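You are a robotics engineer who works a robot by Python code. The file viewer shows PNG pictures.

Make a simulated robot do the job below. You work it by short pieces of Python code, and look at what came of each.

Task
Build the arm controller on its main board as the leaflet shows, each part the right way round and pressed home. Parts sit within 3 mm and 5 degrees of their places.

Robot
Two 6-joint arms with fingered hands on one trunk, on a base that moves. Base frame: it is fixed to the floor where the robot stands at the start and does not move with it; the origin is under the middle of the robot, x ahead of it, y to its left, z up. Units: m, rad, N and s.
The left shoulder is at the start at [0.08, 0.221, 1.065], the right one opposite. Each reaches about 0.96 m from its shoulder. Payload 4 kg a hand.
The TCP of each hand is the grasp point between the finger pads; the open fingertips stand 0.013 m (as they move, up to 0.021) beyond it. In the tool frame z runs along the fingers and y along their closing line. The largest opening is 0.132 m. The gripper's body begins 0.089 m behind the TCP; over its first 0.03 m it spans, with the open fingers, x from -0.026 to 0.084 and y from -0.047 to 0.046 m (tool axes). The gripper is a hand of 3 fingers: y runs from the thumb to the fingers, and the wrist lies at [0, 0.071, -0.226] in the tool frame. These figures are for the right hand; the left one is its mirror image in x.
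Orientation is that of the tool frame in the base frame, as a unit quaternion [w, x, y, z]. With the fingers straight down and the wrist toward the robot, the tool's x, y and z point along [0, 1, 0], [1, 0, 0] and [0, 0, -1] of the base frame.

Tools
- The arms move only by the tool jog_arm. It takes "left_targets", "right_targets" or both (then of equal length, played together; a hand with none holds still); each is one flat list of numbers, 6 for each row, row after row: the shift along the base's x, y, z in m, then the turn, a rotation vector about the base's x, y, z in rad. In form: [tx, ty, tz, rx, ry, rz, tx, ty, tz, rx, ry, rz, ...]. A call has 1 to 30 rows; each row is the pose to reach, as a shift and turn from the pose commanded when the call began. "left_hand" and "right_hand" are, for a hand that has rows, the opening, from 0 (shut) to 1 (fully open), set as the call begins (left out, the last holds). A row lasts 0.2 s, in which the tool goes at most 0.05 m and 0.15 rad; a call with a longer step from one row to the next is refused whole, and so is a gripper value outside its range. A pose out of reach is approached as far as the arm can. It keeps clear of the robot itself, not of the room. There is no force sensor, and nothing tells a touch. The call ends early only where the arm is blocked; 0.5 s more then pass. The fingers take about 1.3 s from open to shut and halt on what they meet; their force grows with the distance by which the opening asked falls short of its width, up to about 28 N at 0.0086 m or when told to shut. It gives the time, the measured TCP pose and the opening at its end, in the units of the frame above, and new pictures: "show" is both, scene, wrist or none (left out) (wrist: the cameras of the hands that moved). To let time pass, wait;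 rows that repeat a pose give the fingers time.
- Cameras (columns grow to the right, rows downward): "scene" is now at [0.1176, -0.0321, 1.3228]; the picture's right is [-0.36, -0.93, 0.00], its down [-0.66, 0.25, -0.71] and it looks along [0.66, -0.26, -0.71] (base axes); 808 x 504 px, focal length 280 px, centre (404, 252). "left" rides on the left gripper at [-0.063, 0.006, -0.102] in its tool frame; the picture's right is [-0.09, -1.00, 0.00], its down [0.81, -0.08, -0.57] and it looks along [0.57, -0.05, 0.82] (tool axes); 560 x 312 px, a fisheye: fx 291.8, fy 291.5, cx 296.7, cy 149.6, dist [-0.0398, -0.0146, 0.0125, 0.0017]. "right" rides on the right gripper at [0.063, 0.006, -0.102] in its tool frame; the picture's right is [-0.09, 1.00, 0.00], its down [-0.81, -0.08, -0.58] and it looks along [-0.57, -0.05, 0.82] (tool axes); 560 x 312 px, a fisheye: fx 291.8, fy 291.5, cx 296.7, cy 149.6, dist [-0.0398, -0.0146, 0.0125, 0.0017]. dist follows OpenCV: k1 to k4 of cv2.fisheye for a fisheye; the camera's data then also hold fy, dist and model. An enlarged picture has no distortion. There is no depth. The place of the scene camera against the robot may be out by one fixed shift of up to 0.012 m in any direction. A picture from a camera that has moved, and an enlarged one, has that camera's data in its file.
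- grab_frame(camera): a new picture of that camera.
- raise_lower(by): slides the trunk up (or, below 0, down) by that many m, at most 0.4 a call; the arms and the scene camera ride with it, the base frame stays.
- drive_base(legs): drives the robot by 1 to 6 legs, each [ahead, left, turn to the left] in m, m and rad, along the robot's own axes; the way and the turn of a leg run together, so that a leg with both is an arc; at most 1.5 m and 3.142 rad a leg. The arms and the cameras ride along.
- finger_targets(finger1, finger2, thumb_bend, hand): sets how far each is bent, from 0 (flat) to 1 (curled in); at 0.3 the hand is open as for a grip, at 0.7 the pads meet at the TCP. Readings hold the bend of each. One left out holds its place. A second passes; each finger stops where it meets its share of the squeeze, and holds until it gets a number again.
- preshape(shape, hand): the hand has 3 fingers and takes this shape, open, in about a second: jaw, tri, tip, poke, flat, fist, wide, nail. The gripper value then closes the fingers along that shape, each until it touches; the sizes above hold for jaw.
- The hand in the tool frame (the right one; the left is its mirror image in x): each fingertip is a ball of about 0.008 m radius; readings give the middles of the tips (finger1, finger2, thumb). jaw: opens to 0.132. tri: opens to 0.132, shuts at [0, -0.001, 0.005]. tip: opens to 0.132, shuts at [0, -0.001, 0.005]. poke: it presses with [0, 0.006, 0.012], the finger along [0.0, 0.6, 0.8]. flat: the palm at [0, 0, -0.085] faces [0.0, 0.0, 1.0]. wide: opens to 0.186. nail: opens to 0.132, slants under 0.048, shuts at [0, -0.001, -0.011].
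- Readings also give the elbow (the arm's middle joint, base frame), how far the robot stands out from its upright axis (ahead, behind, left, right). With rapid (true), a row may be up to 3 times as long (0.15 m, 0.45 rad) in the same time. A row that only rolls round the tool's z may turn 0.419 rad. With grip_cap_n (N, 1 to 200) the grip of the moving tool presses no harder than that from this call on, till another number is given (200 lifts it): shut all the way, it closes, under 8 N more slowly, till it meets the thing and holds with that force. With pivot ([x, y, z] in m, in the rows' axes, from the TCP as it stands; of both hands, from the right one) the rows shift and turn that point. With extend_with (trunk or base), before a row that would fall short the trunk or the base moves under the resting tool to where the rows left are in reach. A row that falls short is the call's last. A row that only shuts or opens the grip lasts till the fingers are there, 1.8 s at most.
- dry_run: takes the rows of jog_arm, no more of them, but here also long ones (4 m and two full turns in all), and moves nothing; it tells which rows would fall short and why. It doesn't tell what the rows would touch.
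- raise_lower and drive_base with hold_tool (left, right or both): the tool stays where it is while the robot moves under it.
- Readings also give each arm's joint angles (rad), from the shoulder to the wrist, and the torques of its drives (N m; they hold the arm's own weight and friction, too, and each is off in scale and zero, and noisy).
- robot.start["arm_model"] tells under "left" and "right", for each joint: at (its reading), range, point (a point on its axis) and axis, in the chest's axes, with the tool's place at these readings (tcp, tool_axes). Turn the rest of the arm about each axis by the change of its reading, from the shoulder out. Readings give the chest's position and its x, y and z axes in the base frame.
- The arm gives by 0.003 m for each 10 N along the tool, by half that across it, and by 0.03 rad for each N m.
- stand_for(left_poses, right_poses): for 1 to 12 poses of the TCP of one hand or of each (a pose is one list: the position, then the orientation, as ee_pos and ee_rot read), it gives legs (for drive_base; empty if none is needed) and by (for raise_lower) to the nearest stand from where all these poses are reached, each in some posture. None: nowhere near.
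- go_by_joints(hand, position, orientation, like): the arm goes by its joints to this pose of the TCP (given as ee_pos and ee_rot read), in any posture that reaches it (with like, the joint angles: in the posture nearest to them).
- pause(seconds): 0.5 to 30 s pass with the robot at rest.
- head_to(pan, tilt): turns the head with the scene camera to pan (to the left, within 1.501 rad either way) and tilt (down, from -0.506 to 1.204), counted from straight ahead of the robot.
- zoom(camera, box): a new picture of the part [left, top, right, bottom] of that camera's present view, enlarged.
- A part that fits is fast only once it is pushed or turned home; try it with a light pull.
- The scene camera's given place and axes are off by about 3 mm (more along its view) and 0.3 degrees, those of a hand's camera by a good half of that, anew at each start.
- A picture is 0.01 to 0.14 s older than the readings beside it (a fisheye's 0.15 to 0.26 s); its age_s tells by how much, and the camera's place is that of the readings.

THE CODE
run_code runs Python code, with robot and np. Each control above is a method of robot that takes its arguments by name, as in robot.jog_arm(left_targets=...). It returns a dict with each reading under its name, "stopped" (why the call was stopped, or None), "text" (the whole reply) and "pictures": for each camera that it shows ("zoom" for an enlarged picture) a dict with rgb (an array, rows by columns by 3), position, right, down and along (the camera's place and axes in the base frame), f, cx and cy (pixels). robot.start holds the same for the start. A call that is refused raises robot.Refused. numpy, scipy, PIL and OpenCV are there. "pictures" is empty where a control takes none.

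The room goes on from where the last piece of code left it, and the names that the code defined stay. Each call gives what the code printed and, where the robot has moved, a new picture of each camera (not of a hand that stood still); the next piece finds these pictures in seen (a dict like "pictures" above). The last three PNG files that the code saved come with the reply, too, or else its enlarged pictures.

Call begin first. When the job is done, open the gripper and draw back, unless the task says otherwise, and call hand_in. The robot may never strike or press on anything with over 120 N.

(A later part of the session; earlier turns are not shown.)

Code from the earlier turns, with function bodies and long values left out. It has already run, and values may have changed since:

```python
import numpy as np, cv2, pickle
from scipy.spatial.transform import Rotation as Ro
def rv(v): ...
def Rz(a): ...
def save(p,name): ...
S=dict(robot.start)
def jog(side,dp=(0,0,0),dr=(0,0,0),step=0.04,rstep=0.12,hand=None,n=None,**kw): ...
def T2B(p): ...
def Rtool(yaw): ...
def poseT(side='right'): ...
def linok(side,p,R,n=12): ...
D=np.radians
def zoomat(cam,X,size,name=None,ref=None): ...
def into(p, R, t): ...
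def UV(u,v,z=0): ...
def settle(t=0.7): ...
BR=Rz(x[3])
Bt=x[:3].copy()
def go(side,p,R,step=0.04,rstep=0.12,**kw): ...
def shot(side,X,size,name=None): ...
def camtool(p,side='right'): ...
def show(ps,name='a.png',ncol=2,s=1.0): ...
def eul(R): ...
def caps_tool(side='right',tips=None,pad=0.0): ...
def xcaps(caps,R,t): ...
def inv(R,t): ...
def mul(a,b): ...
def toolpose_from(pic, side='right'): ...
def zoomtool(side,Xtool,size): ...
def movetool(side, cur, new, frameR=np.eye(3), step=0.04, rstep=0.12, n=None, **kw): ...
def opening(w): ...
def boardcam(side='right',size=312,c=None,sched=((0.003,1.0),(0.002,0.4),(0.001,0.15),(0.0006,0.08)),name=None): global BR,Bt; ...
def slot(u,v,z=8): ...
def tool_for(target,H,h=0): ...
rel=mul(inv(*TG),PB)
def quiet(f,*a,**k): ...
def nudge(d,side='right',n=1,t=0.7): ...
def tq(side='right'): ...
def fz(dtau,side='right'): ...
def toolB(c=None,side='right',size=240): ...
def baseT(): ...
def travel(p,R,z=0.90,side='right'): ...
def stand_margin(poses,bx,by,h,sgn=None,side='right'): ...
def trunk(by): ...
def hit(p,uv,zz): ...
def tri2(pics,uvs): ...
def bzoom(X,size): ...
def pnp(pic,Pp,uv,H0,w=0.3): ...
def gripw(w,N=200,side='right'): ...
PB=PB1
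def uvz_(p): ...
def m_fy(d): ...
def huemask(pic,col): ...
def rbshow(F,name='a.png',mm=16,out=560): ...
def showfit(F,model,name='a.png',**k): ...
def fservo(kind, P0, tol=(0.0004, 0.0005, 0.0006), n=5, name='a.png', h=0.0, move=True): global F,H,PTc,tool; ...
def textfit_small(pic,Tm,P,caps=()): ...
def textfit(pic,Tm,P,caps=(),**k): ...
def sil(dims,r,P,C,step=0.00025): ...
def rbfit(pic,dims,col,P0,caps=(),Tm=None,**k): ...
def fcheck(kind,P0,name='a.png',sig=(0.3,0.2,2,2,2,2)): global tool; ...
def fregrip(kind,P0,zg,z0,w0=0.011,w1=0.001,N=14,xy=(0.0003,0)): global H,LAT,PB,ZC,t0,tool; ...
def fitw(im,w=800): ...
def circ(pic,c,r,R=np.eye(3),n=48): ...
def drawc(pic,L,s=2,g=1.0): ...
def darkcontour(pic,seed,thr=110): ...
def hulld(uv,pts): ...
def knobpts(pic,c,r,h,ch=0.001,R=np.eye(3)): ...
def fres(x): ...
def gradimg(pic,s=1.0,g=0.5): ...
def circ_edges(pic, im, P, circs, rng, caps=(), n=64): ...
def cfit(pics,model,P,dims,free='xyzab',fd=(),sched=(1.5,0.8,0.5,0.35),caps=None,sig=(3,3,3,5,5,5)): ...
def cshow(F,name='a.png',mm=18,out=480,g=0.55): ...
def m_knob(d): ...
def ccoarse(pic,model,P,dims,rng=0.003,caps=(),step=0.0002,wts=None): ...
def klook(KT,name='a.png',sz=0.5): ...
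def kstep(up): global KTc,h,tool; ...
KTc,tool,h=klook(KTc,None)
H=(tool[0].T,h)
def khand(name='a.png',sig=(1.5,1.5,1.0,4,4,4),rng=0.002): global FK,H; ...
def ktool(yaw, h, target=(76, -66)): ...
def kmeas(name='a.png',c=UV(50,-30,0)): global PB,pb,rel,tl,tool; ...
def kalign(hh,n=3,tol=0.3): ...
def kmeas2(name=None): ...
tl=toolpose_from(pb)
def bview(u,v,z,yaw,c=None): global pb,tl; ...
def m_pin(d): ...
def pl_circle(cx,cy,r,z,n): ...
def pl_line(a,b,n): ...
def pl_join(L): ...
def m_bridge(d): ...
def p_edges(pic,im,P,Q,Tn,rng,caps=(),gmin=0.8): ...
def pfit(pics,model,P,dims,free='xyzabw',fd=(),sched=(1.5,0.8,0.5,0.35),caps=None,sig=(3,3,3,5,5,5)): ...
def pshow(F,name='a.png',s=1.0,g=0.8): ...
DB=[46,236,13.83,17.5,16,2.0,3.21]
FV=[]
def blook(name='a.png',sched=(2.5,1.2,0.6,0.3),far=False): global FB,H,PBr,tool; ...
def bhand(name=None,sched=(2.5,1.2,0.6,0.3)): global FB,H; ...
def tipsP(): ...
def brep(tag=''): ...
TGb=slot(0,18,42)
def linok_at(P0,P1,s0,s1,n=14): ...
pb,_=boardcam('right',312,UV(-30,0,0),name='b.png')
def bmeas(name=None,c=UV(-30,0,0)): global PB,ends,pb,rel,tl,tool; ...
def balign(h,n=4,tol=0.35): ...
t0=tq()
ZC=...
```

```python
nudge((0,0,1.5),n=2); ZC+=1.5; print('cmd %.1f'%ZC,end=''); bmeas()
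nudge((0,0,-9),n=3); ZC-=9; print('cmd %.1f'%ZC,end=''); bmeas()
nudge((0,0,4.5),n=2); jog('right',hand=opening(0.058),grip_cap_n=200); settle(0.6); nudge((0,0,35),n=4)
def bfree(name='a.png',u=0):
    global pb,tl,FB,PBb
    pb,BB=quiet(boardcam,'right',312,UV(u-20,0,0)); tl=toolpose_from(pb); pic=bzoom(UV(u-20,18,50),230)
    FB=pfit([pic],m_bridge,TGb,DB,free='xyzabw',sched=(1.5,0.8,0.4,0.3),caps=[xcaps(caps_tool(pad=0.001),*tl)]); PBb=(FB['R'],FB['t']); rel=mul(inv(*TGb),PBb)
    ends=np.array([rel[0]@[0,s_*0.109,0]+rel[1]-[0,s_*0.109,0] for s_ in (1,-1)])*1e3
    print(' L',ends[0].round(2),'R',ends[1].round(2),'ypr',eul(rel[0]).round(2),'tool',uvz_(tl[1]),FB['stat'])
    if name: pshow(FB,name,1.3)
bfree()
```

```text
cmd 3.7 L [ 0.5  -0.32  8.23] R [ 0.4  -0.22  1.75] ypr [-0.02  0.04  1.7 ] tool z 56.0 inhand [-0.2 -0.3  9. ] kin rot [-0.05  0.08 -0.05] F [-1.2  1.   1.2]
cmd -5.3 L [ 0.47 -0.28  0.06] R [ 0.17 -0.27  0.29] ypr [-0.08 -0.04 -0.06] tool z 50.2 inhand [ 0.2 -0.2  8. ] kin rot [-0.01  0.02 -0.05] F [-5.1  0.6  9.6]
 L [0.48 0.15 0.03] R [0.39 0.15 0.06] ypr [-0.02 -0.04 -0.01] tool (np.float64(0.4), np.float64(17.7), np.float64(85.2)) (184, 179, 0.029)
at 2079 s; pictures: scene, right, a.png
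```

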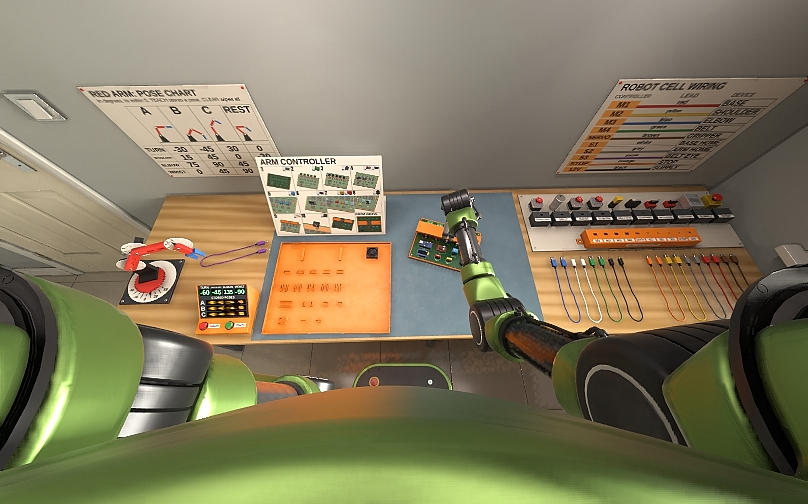

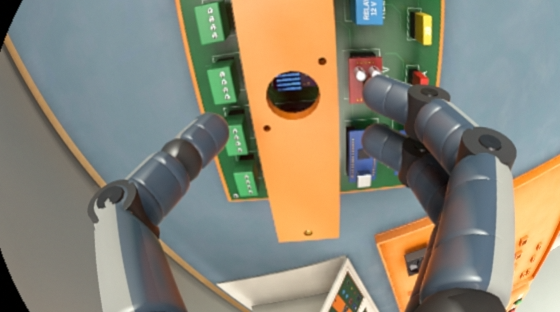

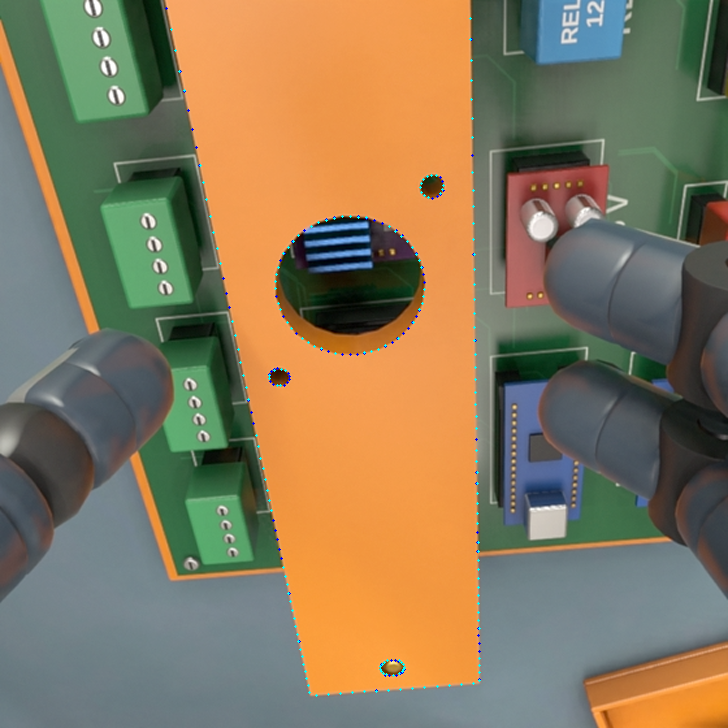

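```python
gripw(0.004)
def postpress(u,yaw):
    global t0
    R=Rtool(D(yaw)); c=UV(u,18,0)-R[:,1]*0.007
    travel(BR@(c+[0,0,0.074])+Bt,BR@R,z=0.875); settle(); tb=toolB(UV(u*0.6,-20,0),size=312); print(uvz_(tb[1]))
    movetool('right',tb,(R,c+[0,0,0.0665]),BR,step=0.004); settle(); t0=tq()
    for k in range(8):
        nudge((0,0,-2),n=2,t=0.6); f_=fz(tq()-t0)
        if f_[2]>14: break
    tb=toolB(UV(u*0.6,-20,0),size=312); print('pressed',k,f_,uvz_(tb[1])); im=zoomtool('right',np.array([0,0,0.01]),200)
    settle(0.5); nudge((0,0,2*k+18),n=4); return im
i1=postpress(-101,180); i2=postpress(101,170); show([i1,i2],'a.png')
```

```text
asked 4.0 reads 4.1 [[11.4, 10.2, 5.0], [-11.7, 9.8, 5.0], [0.0, -10.5, 3.8]]
(np.float64(-102.6), np.float64(23.3), np.float64(73.3))
pressed 4 [-5.7 -4.9 15.3] (np.float64(-101.2), np.float64(26.6), np.float64(65.0))
(np.float64(102.0), np.float64(25.2), np.float64(74.9))
pressed 5 [-5.1 -3.1 16.6] (np.float64(105.4), np.float64(23.7), np.float64(63.7))
at 2110 s; pictures: scene, right, a.png
```

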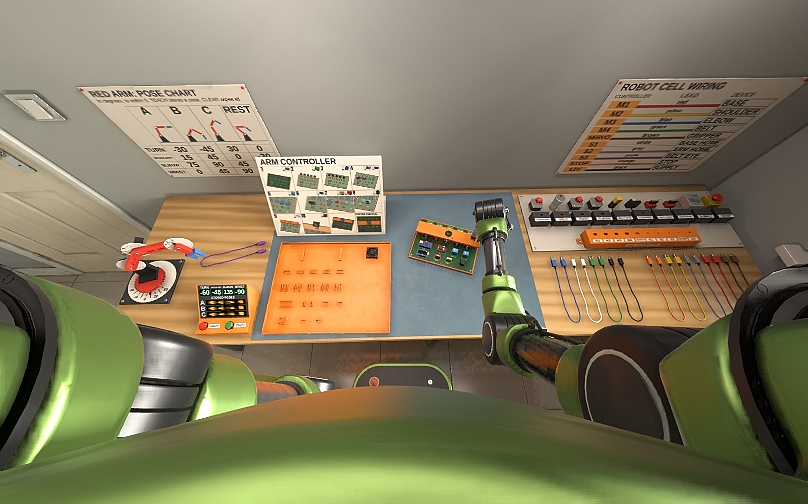

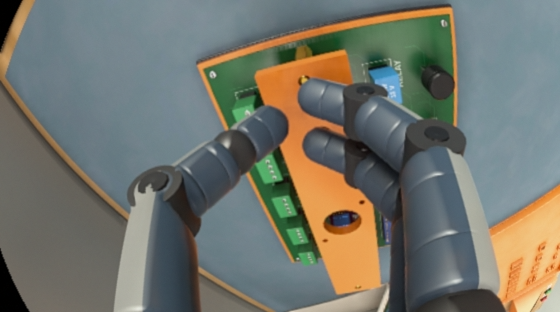

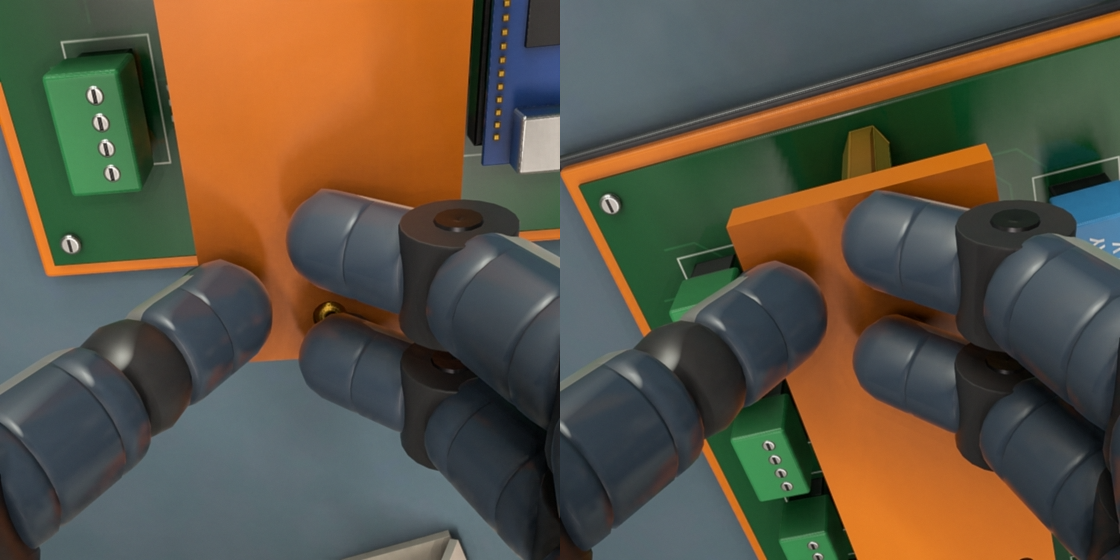

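```python
jog('right',hand=opening(0.08)); travel(BR@UV(20,18,90)+Bt,BR@Rtool(np.pi),z=0.885); settle(); bfree('b.png',u=20)
cor=[[(106,166),(404,141),(408,417),(149,435)],[(692-560,199),(943-560,181),(947-560,372),(723-560,387)],[(1401-1120,123),(1584-1120,296),(1398-1120,442),(1217-1120,296)]]
for k in range(4): print(tri2(FV,[np.array(c[k],float) for c in cor]))
print(tri2(FV[:2],[np.array((398,122.)),np.array((935-560,145.))]))
```

```text
L [ 0.1  -0.06  0.37] R [ 0.04 -0.06  0.17] ypr [-0.02  0.13  0.05] tool (np.float64(19.9), np.float64(17.6), np.float64(90.5)) (172, 167, 0.032)
(array([ 0.7476, -0.1012,  0.8059]), [array([-1.2,  8.5]), array([ 1.2, -0.4]), array([ 5.5, -4.8])])
(array([ 0.7478, -0.0598,  0.8061]), [array([-1.8,  7.8]), array([ 0.2, -1.3]), array([ 4.6, -2.3])])
(array([ 0.7893, -0.0602,  0.806 ]), [array([-1.6,  6.1]), array([ 0.3, -1.6]), array([ 3.5, -2. ])])
(array([ 0.7888, -0.1016,  0.8064]), [array([-1. ,  5.9]), array([ 0.2, -1.3]), array([ 3.7, -2.6])])
(array([ 0.7461, -0.06  ,  0.7977]), [array([-2.2,  0.2]), array([ 1.8, -0.1])])
at 2114 s; pictures: scene, right, b.png
```

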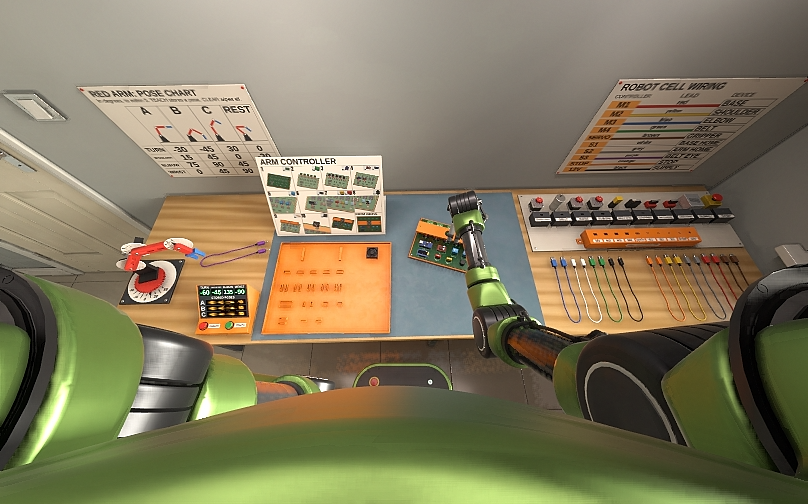

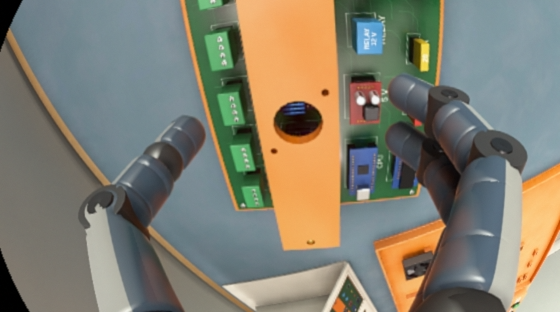

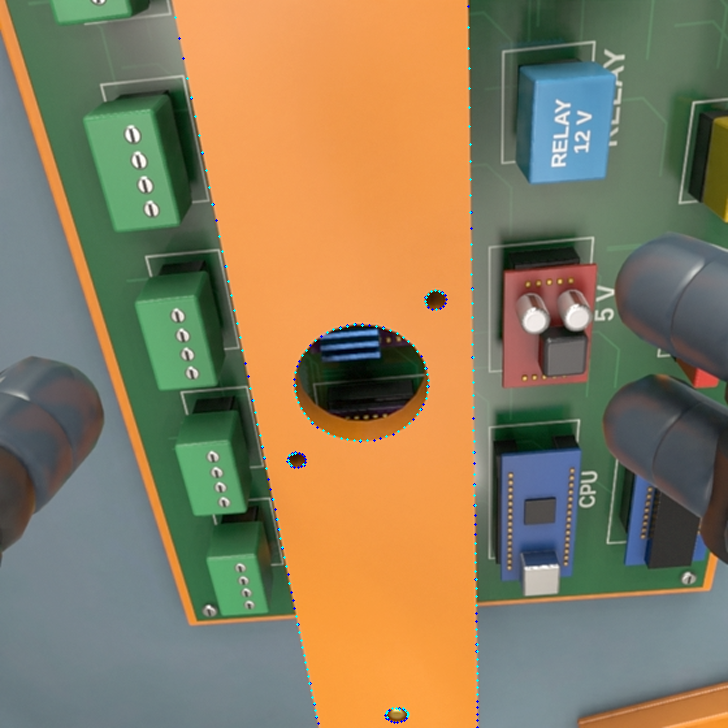

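```python
FSIDE=[(-1,0)]
def m_fan(d):
    W,h,ro,rh,zh=d; a=W/2; L=[pl_line((-a,-a,h),(a,-a,h),20),pl_line((-a,a,h),(a,a,h),20),pl_line((-a,-a,h),(-a,a,h),20),pl_line((a,-a,h),(a,a,h),20),pl_circle(0,0,ro,h,40)]
    for sx,sy in FSIDE:
        L.append(pl_line((sx*a,-a,0),(sx*a,a,0),20) if sx else pl_line((-a,sy*a,0),(a,sy*a,0),20))
    return pl_join(L)
for v,c in zip(FV,cor):
    P4=np.array([[-21,-21,12],[-21,21,12],[21,21,12],[21,-21,12]])*1e-3
    P0,_,_=pnp(v,P4,np.array(c,float),(np.eye(3),np.array([0.768,-0.081,0.794])))
    FSIDE[:]=[(-1,0)] if v is not FV[2] else [(-1,0),(0,-1)]
    F=pfit([v],m_fan,P0,[42,12,19,8,12],free='xyzw',fd=(1,2),sched=(1.5,0.8,0.5,0.3)); print(F['t'],F['t'][2]+F['dims'][1]*1e-3,eul(F['R']).round(1),F['dims'].round(2),F['stat'])
    if v is FV[1]: pshow(F,'a.png',1.5,g=0.5)
    if v is FV[2]: pshow(F,'b.png',1.5,g=0.5)
```

```text
[ 0.7681 -0.0807  0.7917] 0.8039900942819225 [-0.5 -0.6 -0.3] [42.   12.29 18.97  8.   12.  ] (99, 99, 0.013)
[ 0.7699 -0.081   0.7932] 0.8043340497150846 [-0.4 -0.3 -0. ] [42.   11.11 18.97  8.   12.  ] (100, 99, 0.014)
[ 0.7711 -0.0789  0.7876] 0.8017761782394041 [-0.4  0.5 -0.3] [42.   14.2  19.03  8.   12.  ] (103, 100, 0.021)
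at 2114 s; pictures: a.png, b.png
```

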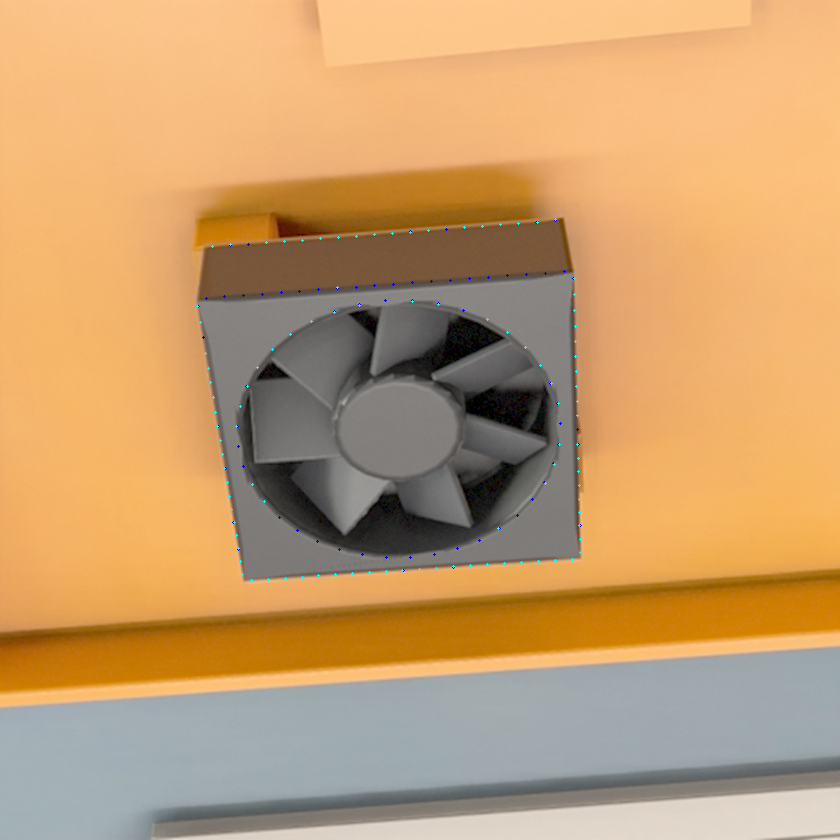

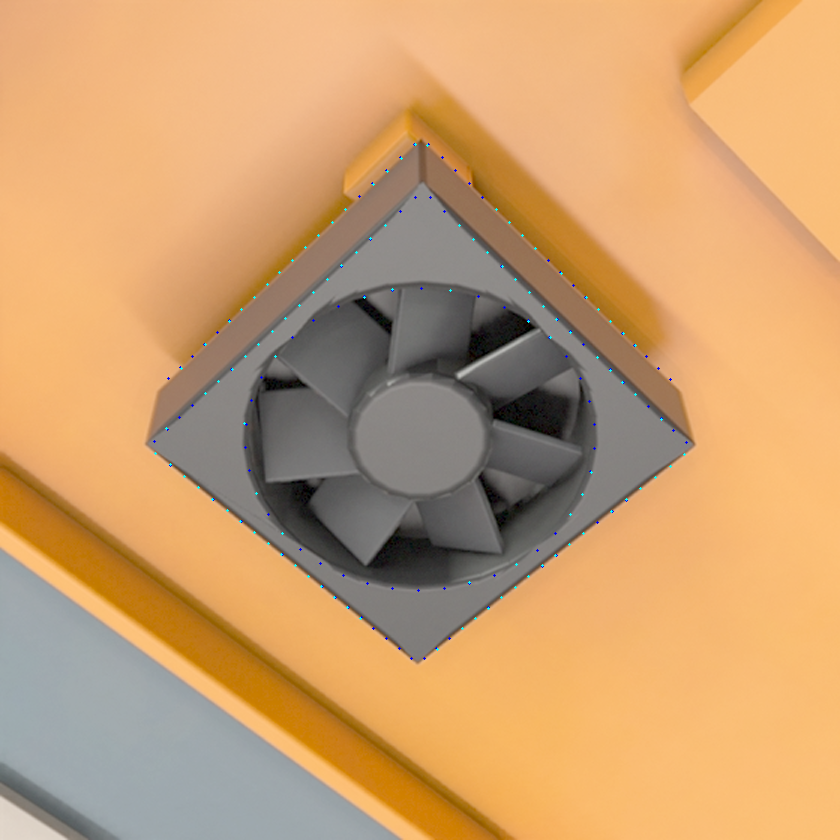

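```python
PF=(Rz(D(-0.4)),np.array([0.769,-0.0805,0.793]))
RGf=Rtool(np.pi)@rv([D(-1.2),0,0]); GF=(RGf,np.array([-0.0005,0,0.0125]))
p,R=poseT(); go('right',[p[0],p[1],0.915],R,step=0.02); jog('right',hand=opening(0.054))
G=mul(PF,GF); ps=[(G[0],G[1]+[0,0,h]) for h in (0,0.05,0.11)]
print(stand_margin(ps,*baseT()[:2],S['chest position'][2]), linok('right',ps[-1][1],ps[-1][0]))
go('right',ps[-1][1],ps[-1][0],step=0.03); settle()
def m_fan(d):
    W,h,ro,bv=d; a=W/2; hh=h-bv
    L=[pl_line((-a,-a+2,hh),(-a,a-2,hh),18),pl_line((a,-a+2,hh),(a,a-2,hh),18),pl_line((-a+2,a,hh),(a-2,a,hh),20),pl_circle(0,0,ro,h,48),pl_line((-a+2,-a,bv),(a-2,-a,bv),20)]
    return pl_join(L)
DFn=[42,11,19,0.1]
def flook(name='a.png',sched=(3,1.5,0.8,0.4,0.3),free='xyzw',fd=(),size=150):
    global PF,tool,H,FF
    p,R=poseT(); Hh=mul(inv(R,p),PF); pic=zoomtool('right',Hh[1]+Hh[0]@[0,0,0.006],size)
    tool=toolpose_from(pic); caps=xcaps(caps_tool(pad=0.001),*tool)
    FF=pfit([pic],m_fan,PF,DFn,free=free,fd=fd,sched=sched,caps=[caps]); PF=(FF['R'],FF['t']); H=mul(inv(*tool),PF); e=inv(*H)
    if name: pshow(FF,name,1.3,g=0.55)
    print('fan T',PF[1],'top %.1f'%(PF[1][2]*1e3+FF['dims'][1]),eul(PF[0]).round(2),FF['dims'].round(2),FF['stat'],'| tool in part',(e[1]*1e3).round(2),eul(e[0]@RGf.T).round(2),'kin z %.1f'%(p[2]*1e3))
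flook(None,fd=(1,2),size=110)
for h in (0.07,0.035):
    go('right',G[1]+[0,0,h],G[0],step=0.02); settle(); flook(fd=(1,2),size=150)
```

```text
0.06312721060500348 0.3654515248535093
fan T [ 0.77   -0.0806  0.7915] top 803.5 [-0.36  0.    0.  ] [42.   12.01 19.03  0.1 ] (103, 103, 0.019) | tool in part [ -1.55  -1.28 123.77] [-0.18 -0.29 -0.1 ] kin z 914.6
fan T [ 0.7701 -0.0788  0.7915] top 803.8 [-0.38  0.    0.  ] [42.   12.27 19.    0.1 ] (100, 99, 0.021) | tool in part [-0.74 -0.3  85.51] [-0.1   0.38 -0.2 ] kin z 876.1
fan T [ 0.7699 -0.079   0.7922] top 804.5 [-0.35  0.    0.  ] [42.   12.25 18.99  0.1 ] (81, 81, 0.015) | tool in part [-1.78  1.23 49.28] [-0.07 -0.09  0.19] kin z 841.3
at 2123 s; pictures: scene, right, a.png
```

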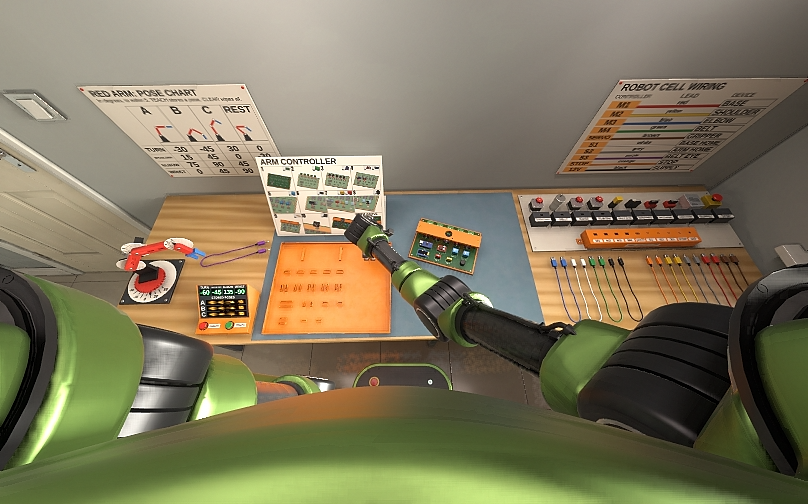

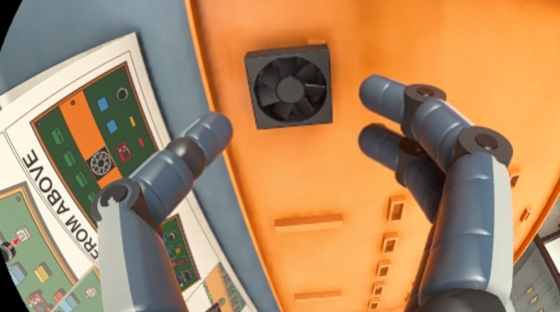

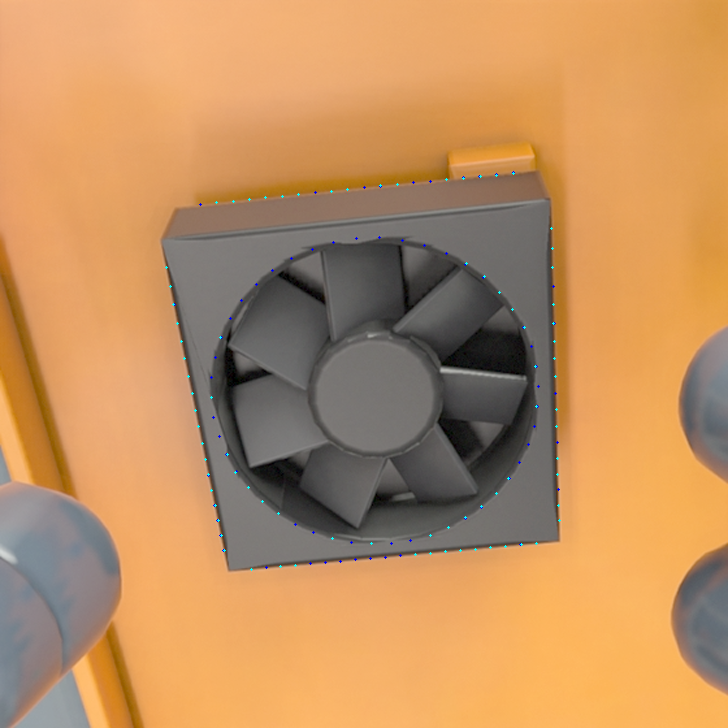

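```python
DFn=[42,12,19,0.0]
jog('right',[0,0,0.04],step=0.02); trunk(-0.04); jog('right',hand=opening(0.049)); settle(); flook(None)
GF=(RGf,np.array([-0.0005,0,0.013]))
G=mul(PF,GF); movetool('right',tool,(G[0],G[1]+[0,0,0.012]),step=0.01); settle(); flook(None); print(tipsP().tolist())
G=mul(PF,GF); t0=tq(); movetool('right',tool,G,step=0.004); settle(); flook(); print(tipsP().tolist(),fz(tq()-t0))
```

```text
fan T [ 0.77   -0.0789  0.7921] top 804.1 [-0.33  0.    0.  ] [42. 12. 19.  0.] (99, 99, 0.017) | tool in part [-2.12  1.07 48.89] [-0.08 -0.08  0.18] kin z 841.4
fan T [ 0.7696 -0.0796  0.7917] top 803.7 [-0.38  0.    0.  ] [42. 12. 19.  0.] (97, 97, 0.011) | tool in part [-1.09 -0.14 24.87] [-0.12 -0.17  0.26] kin z 816.9
[[-34.5, -12.1, 21.1], [-33.2, 11.6, 20.1], [33.0, -0.1, 20.2]]
fan T [ 0.7703 -0.0791  0.7928] top 804.8 [-0.4  0.   0. ] [42. 12. 19.  0.] (90, 90, 0.01) | tool in part [ 0.34  0.2  13.3 ] [ 0.37 -0.11 -0.36] kin z 803.5
[[-33.0, -12.0, 9.7], [-31.8, 11.7, 8.4], [34.5, 0.5, 8.5]] [-0.2  0.  -1.2]
at 2131 s; pictures: scene, right, left, a.png
```

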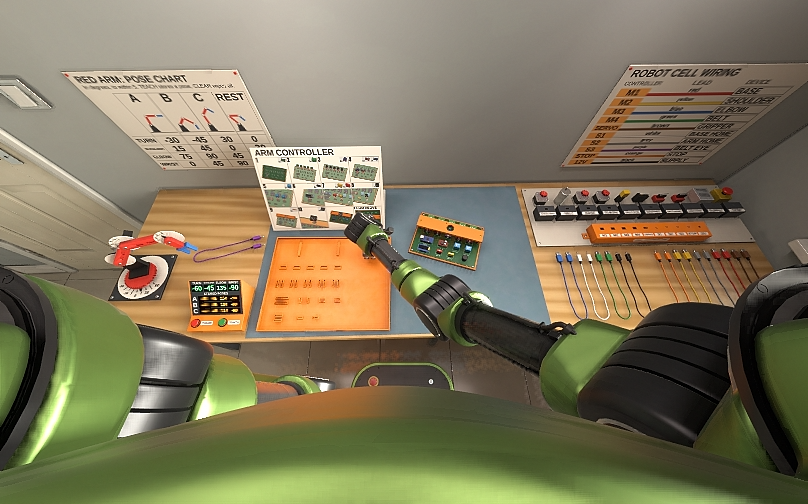

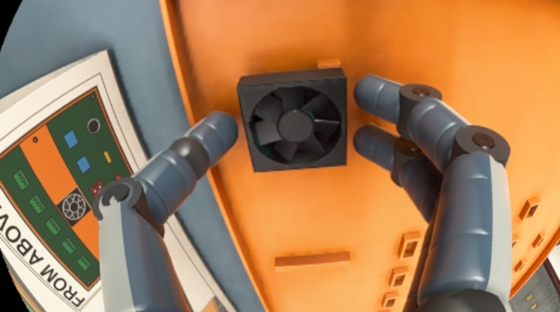

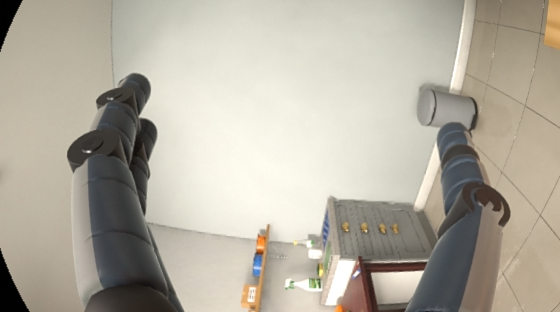

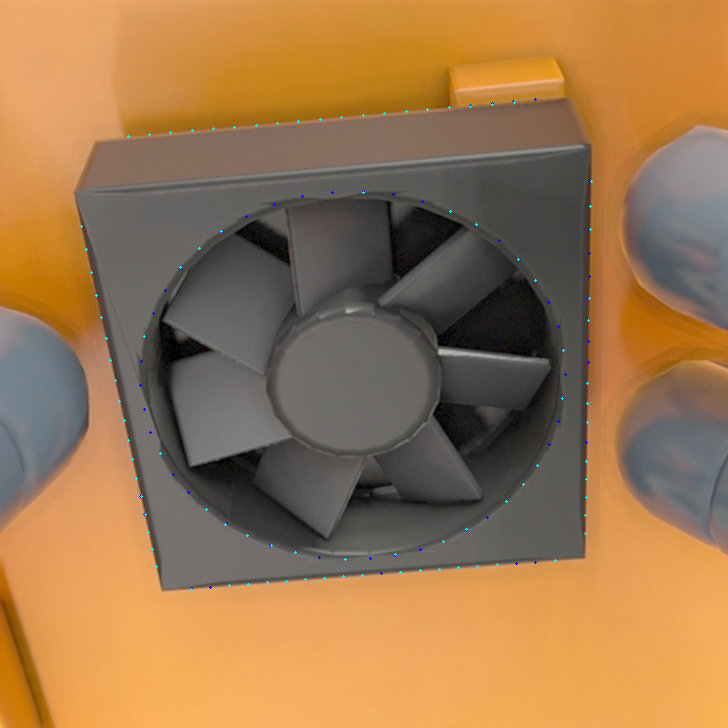

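```python
jog('right',T2B(np.array([-0.0009,0,-0.0006])),n=1); settle()
gripw(0.037,N=8); flook(None,free='xyzabw'); gripw(0.031,N=20); flook(None,free='xyzabw'); print(tipsP().tolist(),fz(tq()-t0))
def fhand(name=None,sched=(1.5,0.8,0.4,0.3),v=True):
    global H,FF
    pic=camtool(zoomtool('right',H[1]+H[0]@[0,0,0.006],150)); FF=pfit([pic],m_fan,H,DFn,free='xyzabw',sched=sched,caps=[caps_tool(pad=0.001)]); H=(FF['R'],FF['t']); e=inv(*H)
    if name: pshow(FF,name,1.3,g=0.55)
    if v: print('tool in part',(e[1]*1e3).round(2),eul(e[0]@RGf.T).round(2),FF['stat'],'sd',FF['sd'].round(2),'tips',tipsP()[:,[0,2]].tolist(),'F',fz(tq()-t0))
for k in range(3):
    jog('right',[0,0,0.004],step=0.002); settle(0.6); fhand()
settle(2); fhand('a.png')
```

```text
asked 37.0 reads 38.9 [[12.3, 27.2, 5.3], [-12.2, 26.5, 4.8], [0.4, -28.3, 3.1]]
fan T [ 0.769  -0.0789  0.7917] top 803.7 [ 0.02 -1.16 -0.18] [42. 12. 19.  0.] (87, 87, 0.011) | tool in part [ 0.07  0.12 11.85] [ 0.04  1.04 -0.21] kin z 804.1
asked 31.0 reads 38.8 [[12.2, 25.8, 4.9], [-12.1, 26.2, 5.0], [-0.1, -26.8, 3.4]]
fan T [ 0.769  -0.0788  0.792 ] top 804.0 [ 0.13 -1.05 -0.18] [42. 12. 19.  0.] (87, 87, 0.014) | tool in part [ 0.21  0.11 11.56] [-0.06  0.91 -0.22] kin z 804.1
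[[-25.8, -12.1, 7.7], [-26.1, 12.2, 7.5], [26.9, 0.2, 7.2]] [-0.3  0.1 -0.7]
tool in part [ 0.24  0.14 11.48] [-0.08  0.88 -0.22] (83, 83, 0.01) sd [0.03 0.07 0.1  0.22 0.2  0.1 ] tips [[-25.7, 7.6], [-26.1, 7.4], [26.9, 7.1]] F [-0.5 -0.  -1.4]
tool in part [ 0.23  0.14 11.5 ] [-0.08  0.87 -0.3 ] (84, 84, 0.013) sd [0.03 0.07 0.1  0.23 0.21 0.12] tips [[-25.7, 7.6], [-26.1, 7.4], [26.9, 7.1]] F [-0.1  0.2 -1.5]
tool in part [ 0.24  0.13 11.56] [-0.1   0.86 -0.45] (81, 81, 0.01) sd [0.03 0.07 0.1  0.2  0.19 0.11] tips [[-25.7, 7.7], [-26.1, 7.4], [26.9, 7.2]] F [ 0.4  0.6 -2.2]
tool in part [ 0.24  0.14 11.56] [-0.08  0.88 -0.46] (79, 79, 0.01) sd [0.03 0.06 0.1  0.21 0.2  0.1 ] tips [[-25.7, 7.7], [-26.1, 7.4], [26.9, 7.2]] F [ 0.5  0.1 -2.1]
at 2141 s; pictures: scene, right, a.png
```

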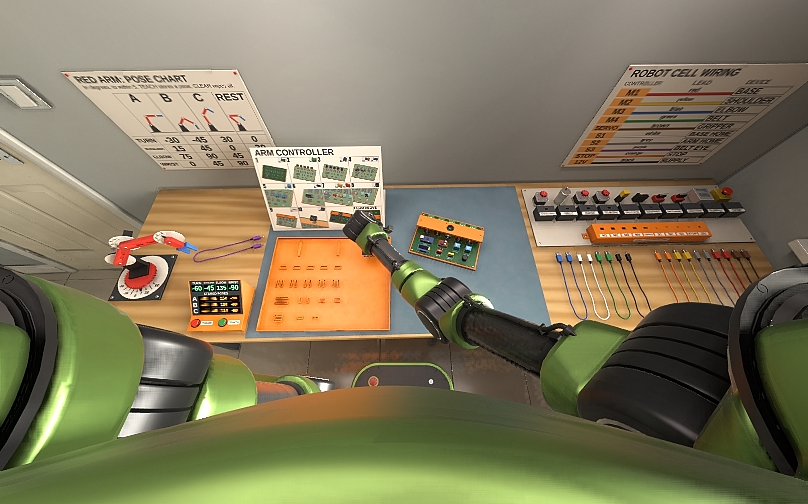

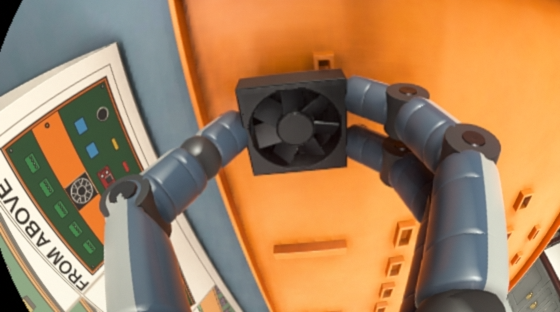

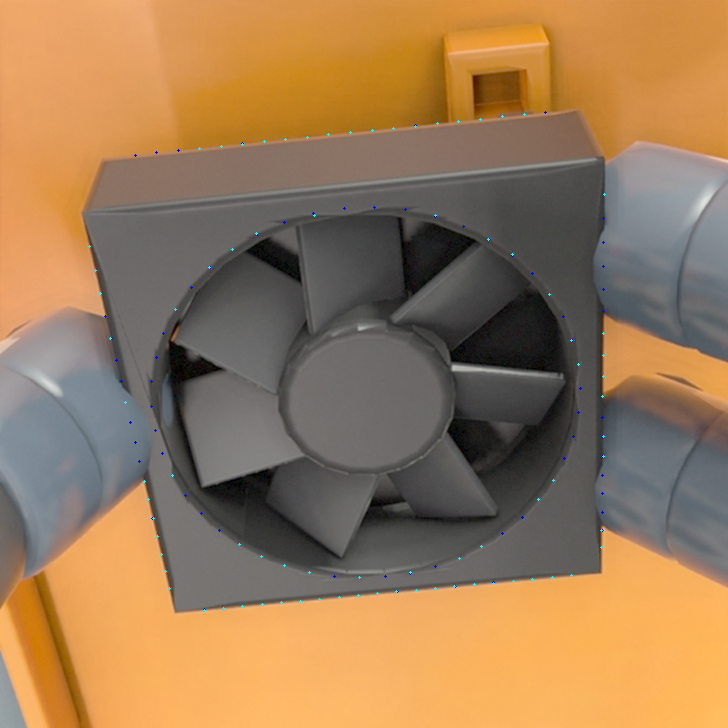

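```python
PF0=(Rz(D(-0.38)),np.array([0.7698,-0.0791,0.792]))
jog('right',[0,0,0.04],step=0.012); jog('right',T2B(np.array([-0.005,0.02,0.03])),step=0.012); settle()
z=shot('right',PF0[1],110); save(drawc(z,[(PF0[1]+PF0[0]@[s_*0.016,s_*0.0175,0],0.002) for s_ in (1,-1)],s=1.5),'a.png'); fhand()
```

```text
tool in part [ 0.2   0.04 11.69] [-0.11  0.79 -0.52] (82, 82, 0.016) sd [0.03 0.07 0.11 0.25 0.22 0.11] tips [[-25.8, 7.8], [-26.1, 7.5], [26.9, 7.4]] F [ 0.3  0.4 -2.2]
at 2144 s; pictures: scene, right, a.png
```

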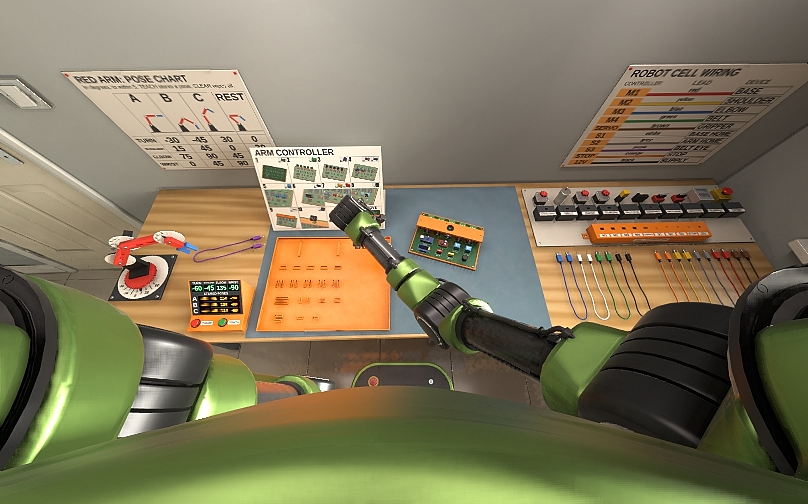

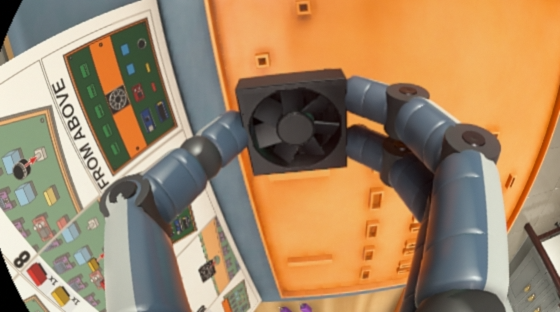

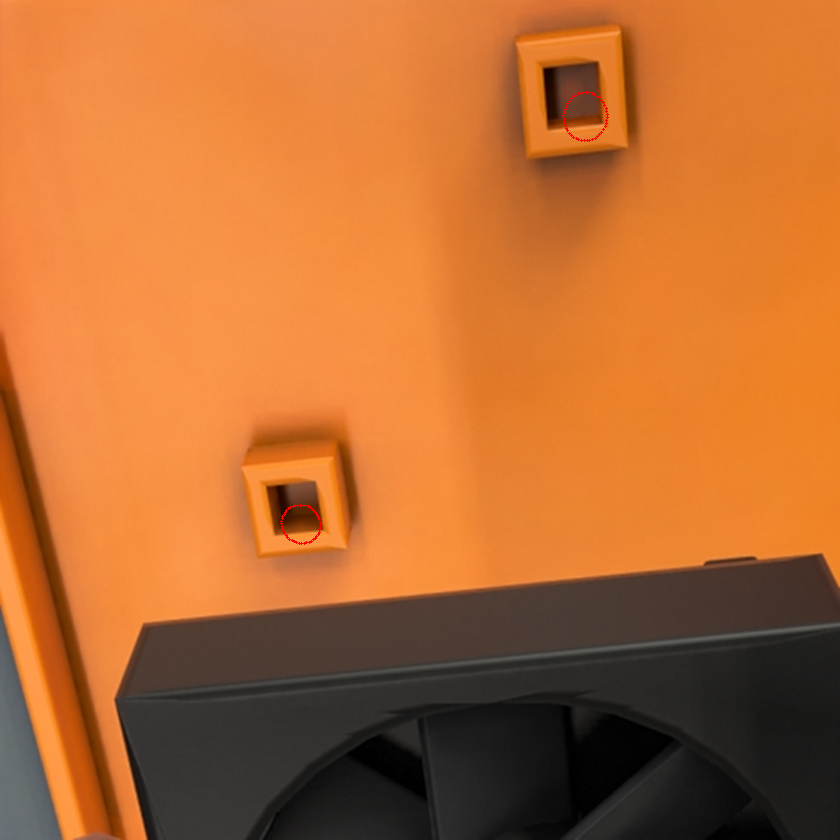

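```python
TGf=slot(0,18,50)
pic=camtool(zoomtool('right',H[1]+H[0]@[-0.016,-0.02,-0.002],50)); pp=into(pic,*H); 
p,R=poseT(); go('right',[p[0],p[1],0.915],R,step=0.015)
G=mul((BR,Bt),tool_for(TGf,H,0.06)); print(G[1],stand_margin([mul((BR,Bt),tool_for(TGf,H,k)) for k in (-0.005,0.06)],*baseT()[:2],S['chest position'][2]))
go('right',G[1],G[0],step=0.018,rstep=0.06)
G=mul((BR,Bt),tool_for(TGf,H,0.03)); go('right',G[1],G[0],step=0.012); settle()
def fmeas(name=None):
    global pb,tool,tl,PB,rel,pegs
    pb,BB=quiet(boardcam,'right',312,UV(-30,0,0)); tool=tl=toolpose_from(pb); fhand(name,v=False); PB=mul(tool,H); rel=mul(inv(*TGf),PB)
    pegs=np.array([rel[0]@[s_*0.016,s_*0.0175,-0.005]+rel[1]-[s_*0.016,s_*0.0175,-0.005] for s_ in (1,-1)])*1e3
    print(' seat',(rel[1]*1e3).round(2),'ypr',eul(rel[0]).round(2),'pegs',pegs[:,:2].round(2).tolist(),'tool z %.1f'%(tool[1][2]*1e3),'inhand',(inv(*H)[1]*1e3).round(1),FF['stat'][:2],'F',fz(tq()-t0))
t0=tq(); fmeas('a.png')
zb=bzoom(UV(10,18,55),200); FBb=pfit([zb],m_bridge,TGb,DB,free='xyw',sched=(0.8,0.4,0.3),caps=[xcaps(caps_tool(pad=0.001),*tl)]); print(uvz_(FBb['t']),eul(FBb['R']),FBb['stat'])
show([pic,drawc(zb,[(UV(17.5,2,50),0.002),(UV(0,18,50),0.01383)],s=1)],'b.png')
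```

```text
[ 0.8259 -0.3635  0.9153] 0.336020753742039
 seat [ 0.49  1.6  28.32] ypr [-0.96 -0.38  1.1 ] pegs [[0.82, 1.42], [0.24, 1.97]] tool z 90.3 inhand [ 0.  -0.1 12. ] (61, 58) F [0. 0. 0.]
(np.float64(-0.0), np.float64(18.0), np.float64(42.0)) [-0.0152  0.      0.    ] (77, 66, 0.067)
at 2151 s; pictures: scene, right, a.png, b.png
```

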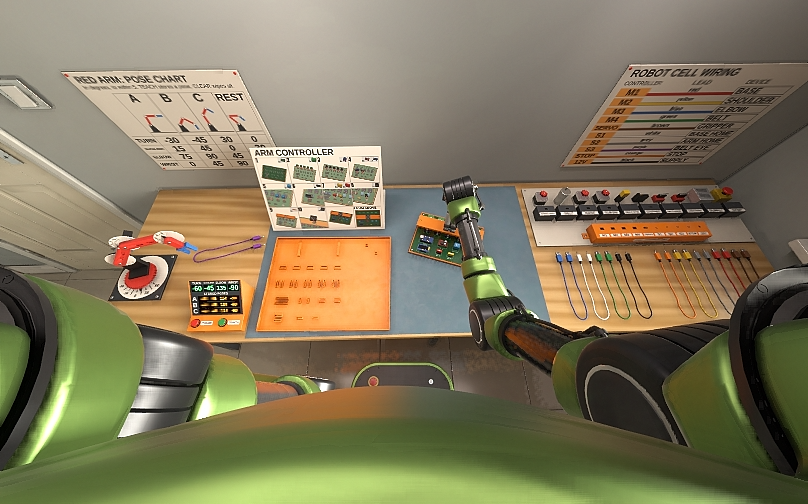

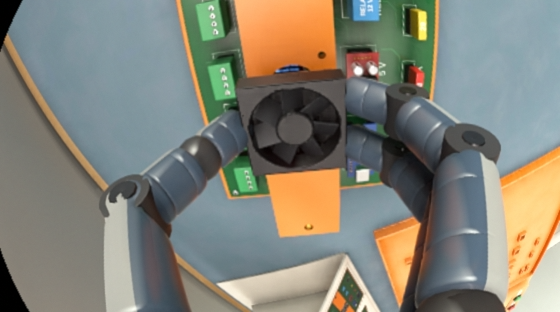

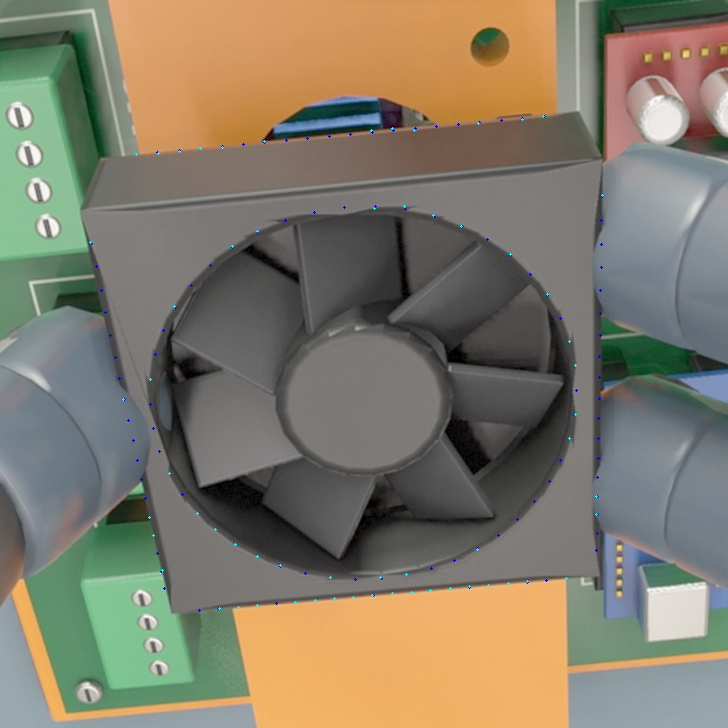

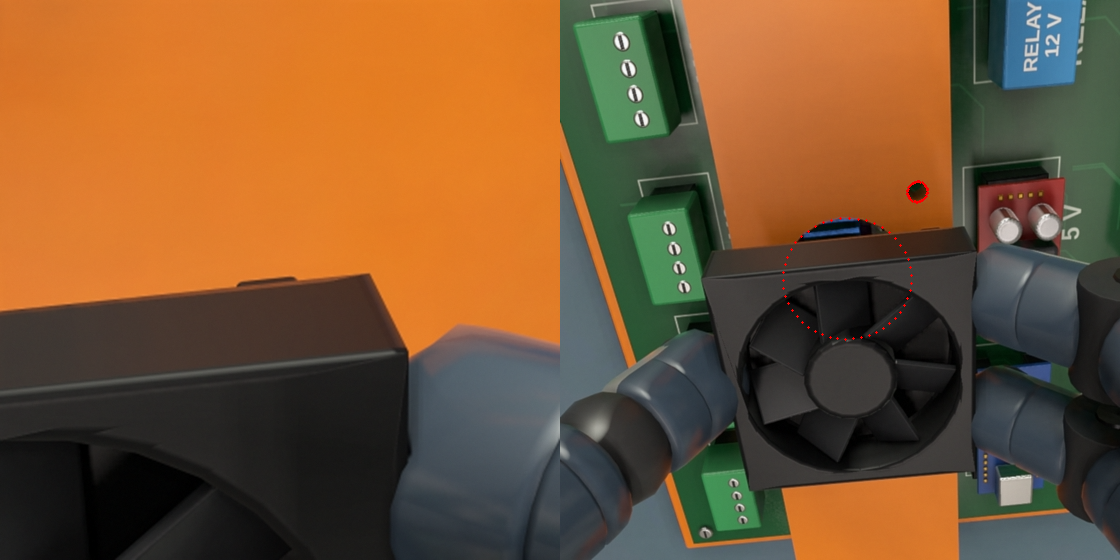

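```python
Rt_=Ro.from_euler('ZYX',[-0.10,0.83,-0.49],degrees=True).as_matrix(); print(eul(Rt_))
Hg=inv(Rt_@RGf,np.array([0.00022,0.00008,0.01163]))
pp=into(pic,*Hg)
for z in (-4,-5,-6,-7): print(z,[(hit(pp,uv,z*1e-3)*1e3).round(2)[:2].tolist() for uv in [(237,284),(297,277)]])
def fmeas(name=None,fix=True):
    global pb,tool,tl,PB,rel,pegs,H
    pb,BB=quiet(boardcam,'right',312,UV(-30,0,0)); tool=tl=toolpose_from(pb); H0=H; fhand(name,v=False,sched=(1.0,0.5,0.3)); Hm=H
    if fix: H=Hg
    PB=mul(tool,H); rel=mul(inv(*TGf),PB); rm=mul(inv(*TGf),mul(tool,Hm))
    pegs=np.array([rel[0]@[s_*0.016,s_*0.0175,-0.005]+rel[1]-[s_*0.016,s_*0.0175,-0.005] for s_ in (1,-1)])*1e3
    print(' seat',(rel[1]*1e3).round(2),'ypr',eul(rel[0]).round(2),'pegs',pegs[:,:2].round(2).tolist(),'| fit',(rm[1]*1e3).round(2),eul(rm[0]).round(1),'tool z %.1f'%(tool[1][2]*1e3),FF['stat'][:2],'F',fz(tq()-t0))
def falign(h,n=4,tol=0.3):
    for it in range(n):
        new=tool_for(TGf,H,h*1e-3)
        if np.abs(eul(rel[0])).max()<0.6: new=(tool[0],tool[1]+TGf[1]+[0,0,h*1e-3]-PB[1]-np.r_[pegs[:,:2].mean(0)*1e-3-rel[1][:2],0])
        movetool('right',tool,new,BR,step=0.006); settle(); fmeas()
        if np.abs(pegs[:,:2].mean(0)).max()<tol and abs(rel[1][2]*1e3-h)<1: break
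fmeas(); falign(12,2); falign(8.5,4); pshow(FF,'a.png',1.3,g=0.55)
```

```text
[-0.1   0.83 -0.49]
-4 [[-14.19, -19.75], [-17.61, -19.79]]
-5 [[-14.29, -19.4], [-17.73, -19.45]]
-6 [[-14.38, -19.05], [-17.86, -19.1]]
-7 [[-14.48, -18.71], [-17.98, -18.75]]
 seat [ 0.22  1.2  28.7 ] ypr [-0.22  0.01  0.07] pegs [[0.29, 1.15], [0.15, 1.27]] | fit [ 0.38  1.24 28.79] [-0.5  0.1  0.7] tool z 90.3 (63, 62) F [0. 0. 0.]
 seat [-0.44 -0.39 11.81] ypr [-0.2   0.08  0.09] pegs [[-0.39, -0.44], [-0.51, -0.33]] | fit [-0.52  0.47 10.77] [-0.5  0.3  1.7] tool z 73.4 (63, 61) F [ 1.6 -0.9 -2.5]
 seat [ 0.28  0.38 12.1 ] ypr [-0.21  0.06  0.09] pegs [[0.34, 0.33], [0.22, 0.44]] | fit [ 0.27  1.16 11.19] [-0.6  0.1  1.5] tool z 73.7 (71, 71) F [ 0.7  0.3 -1.1]
 seat [ 0.27 -0.52  8.3 ] ypr [-0.21  0.05  0.08] pegs [[0.33, -0.57], [0.2, -0.45]] | fit [0.25 0.31 7.32] [-0.5  0.2  1.7] tool z 69.9 (64, 64) F [ 1.3 -1.1 -2.1]
 seat [ 0.02 -0.02  8.49] ypr [-0.19  0.11  0.07] pegs [[0.07, -0.06], [-0.04, 0.04]] | fit [0.2  0.41 8.1 ] [-1.1 -0.4  0.8] tool z 70.1 (62, 60) F [ 1.2 -0.2 -2. ]
at 2156 s; pictures: scene, right, a.png
```

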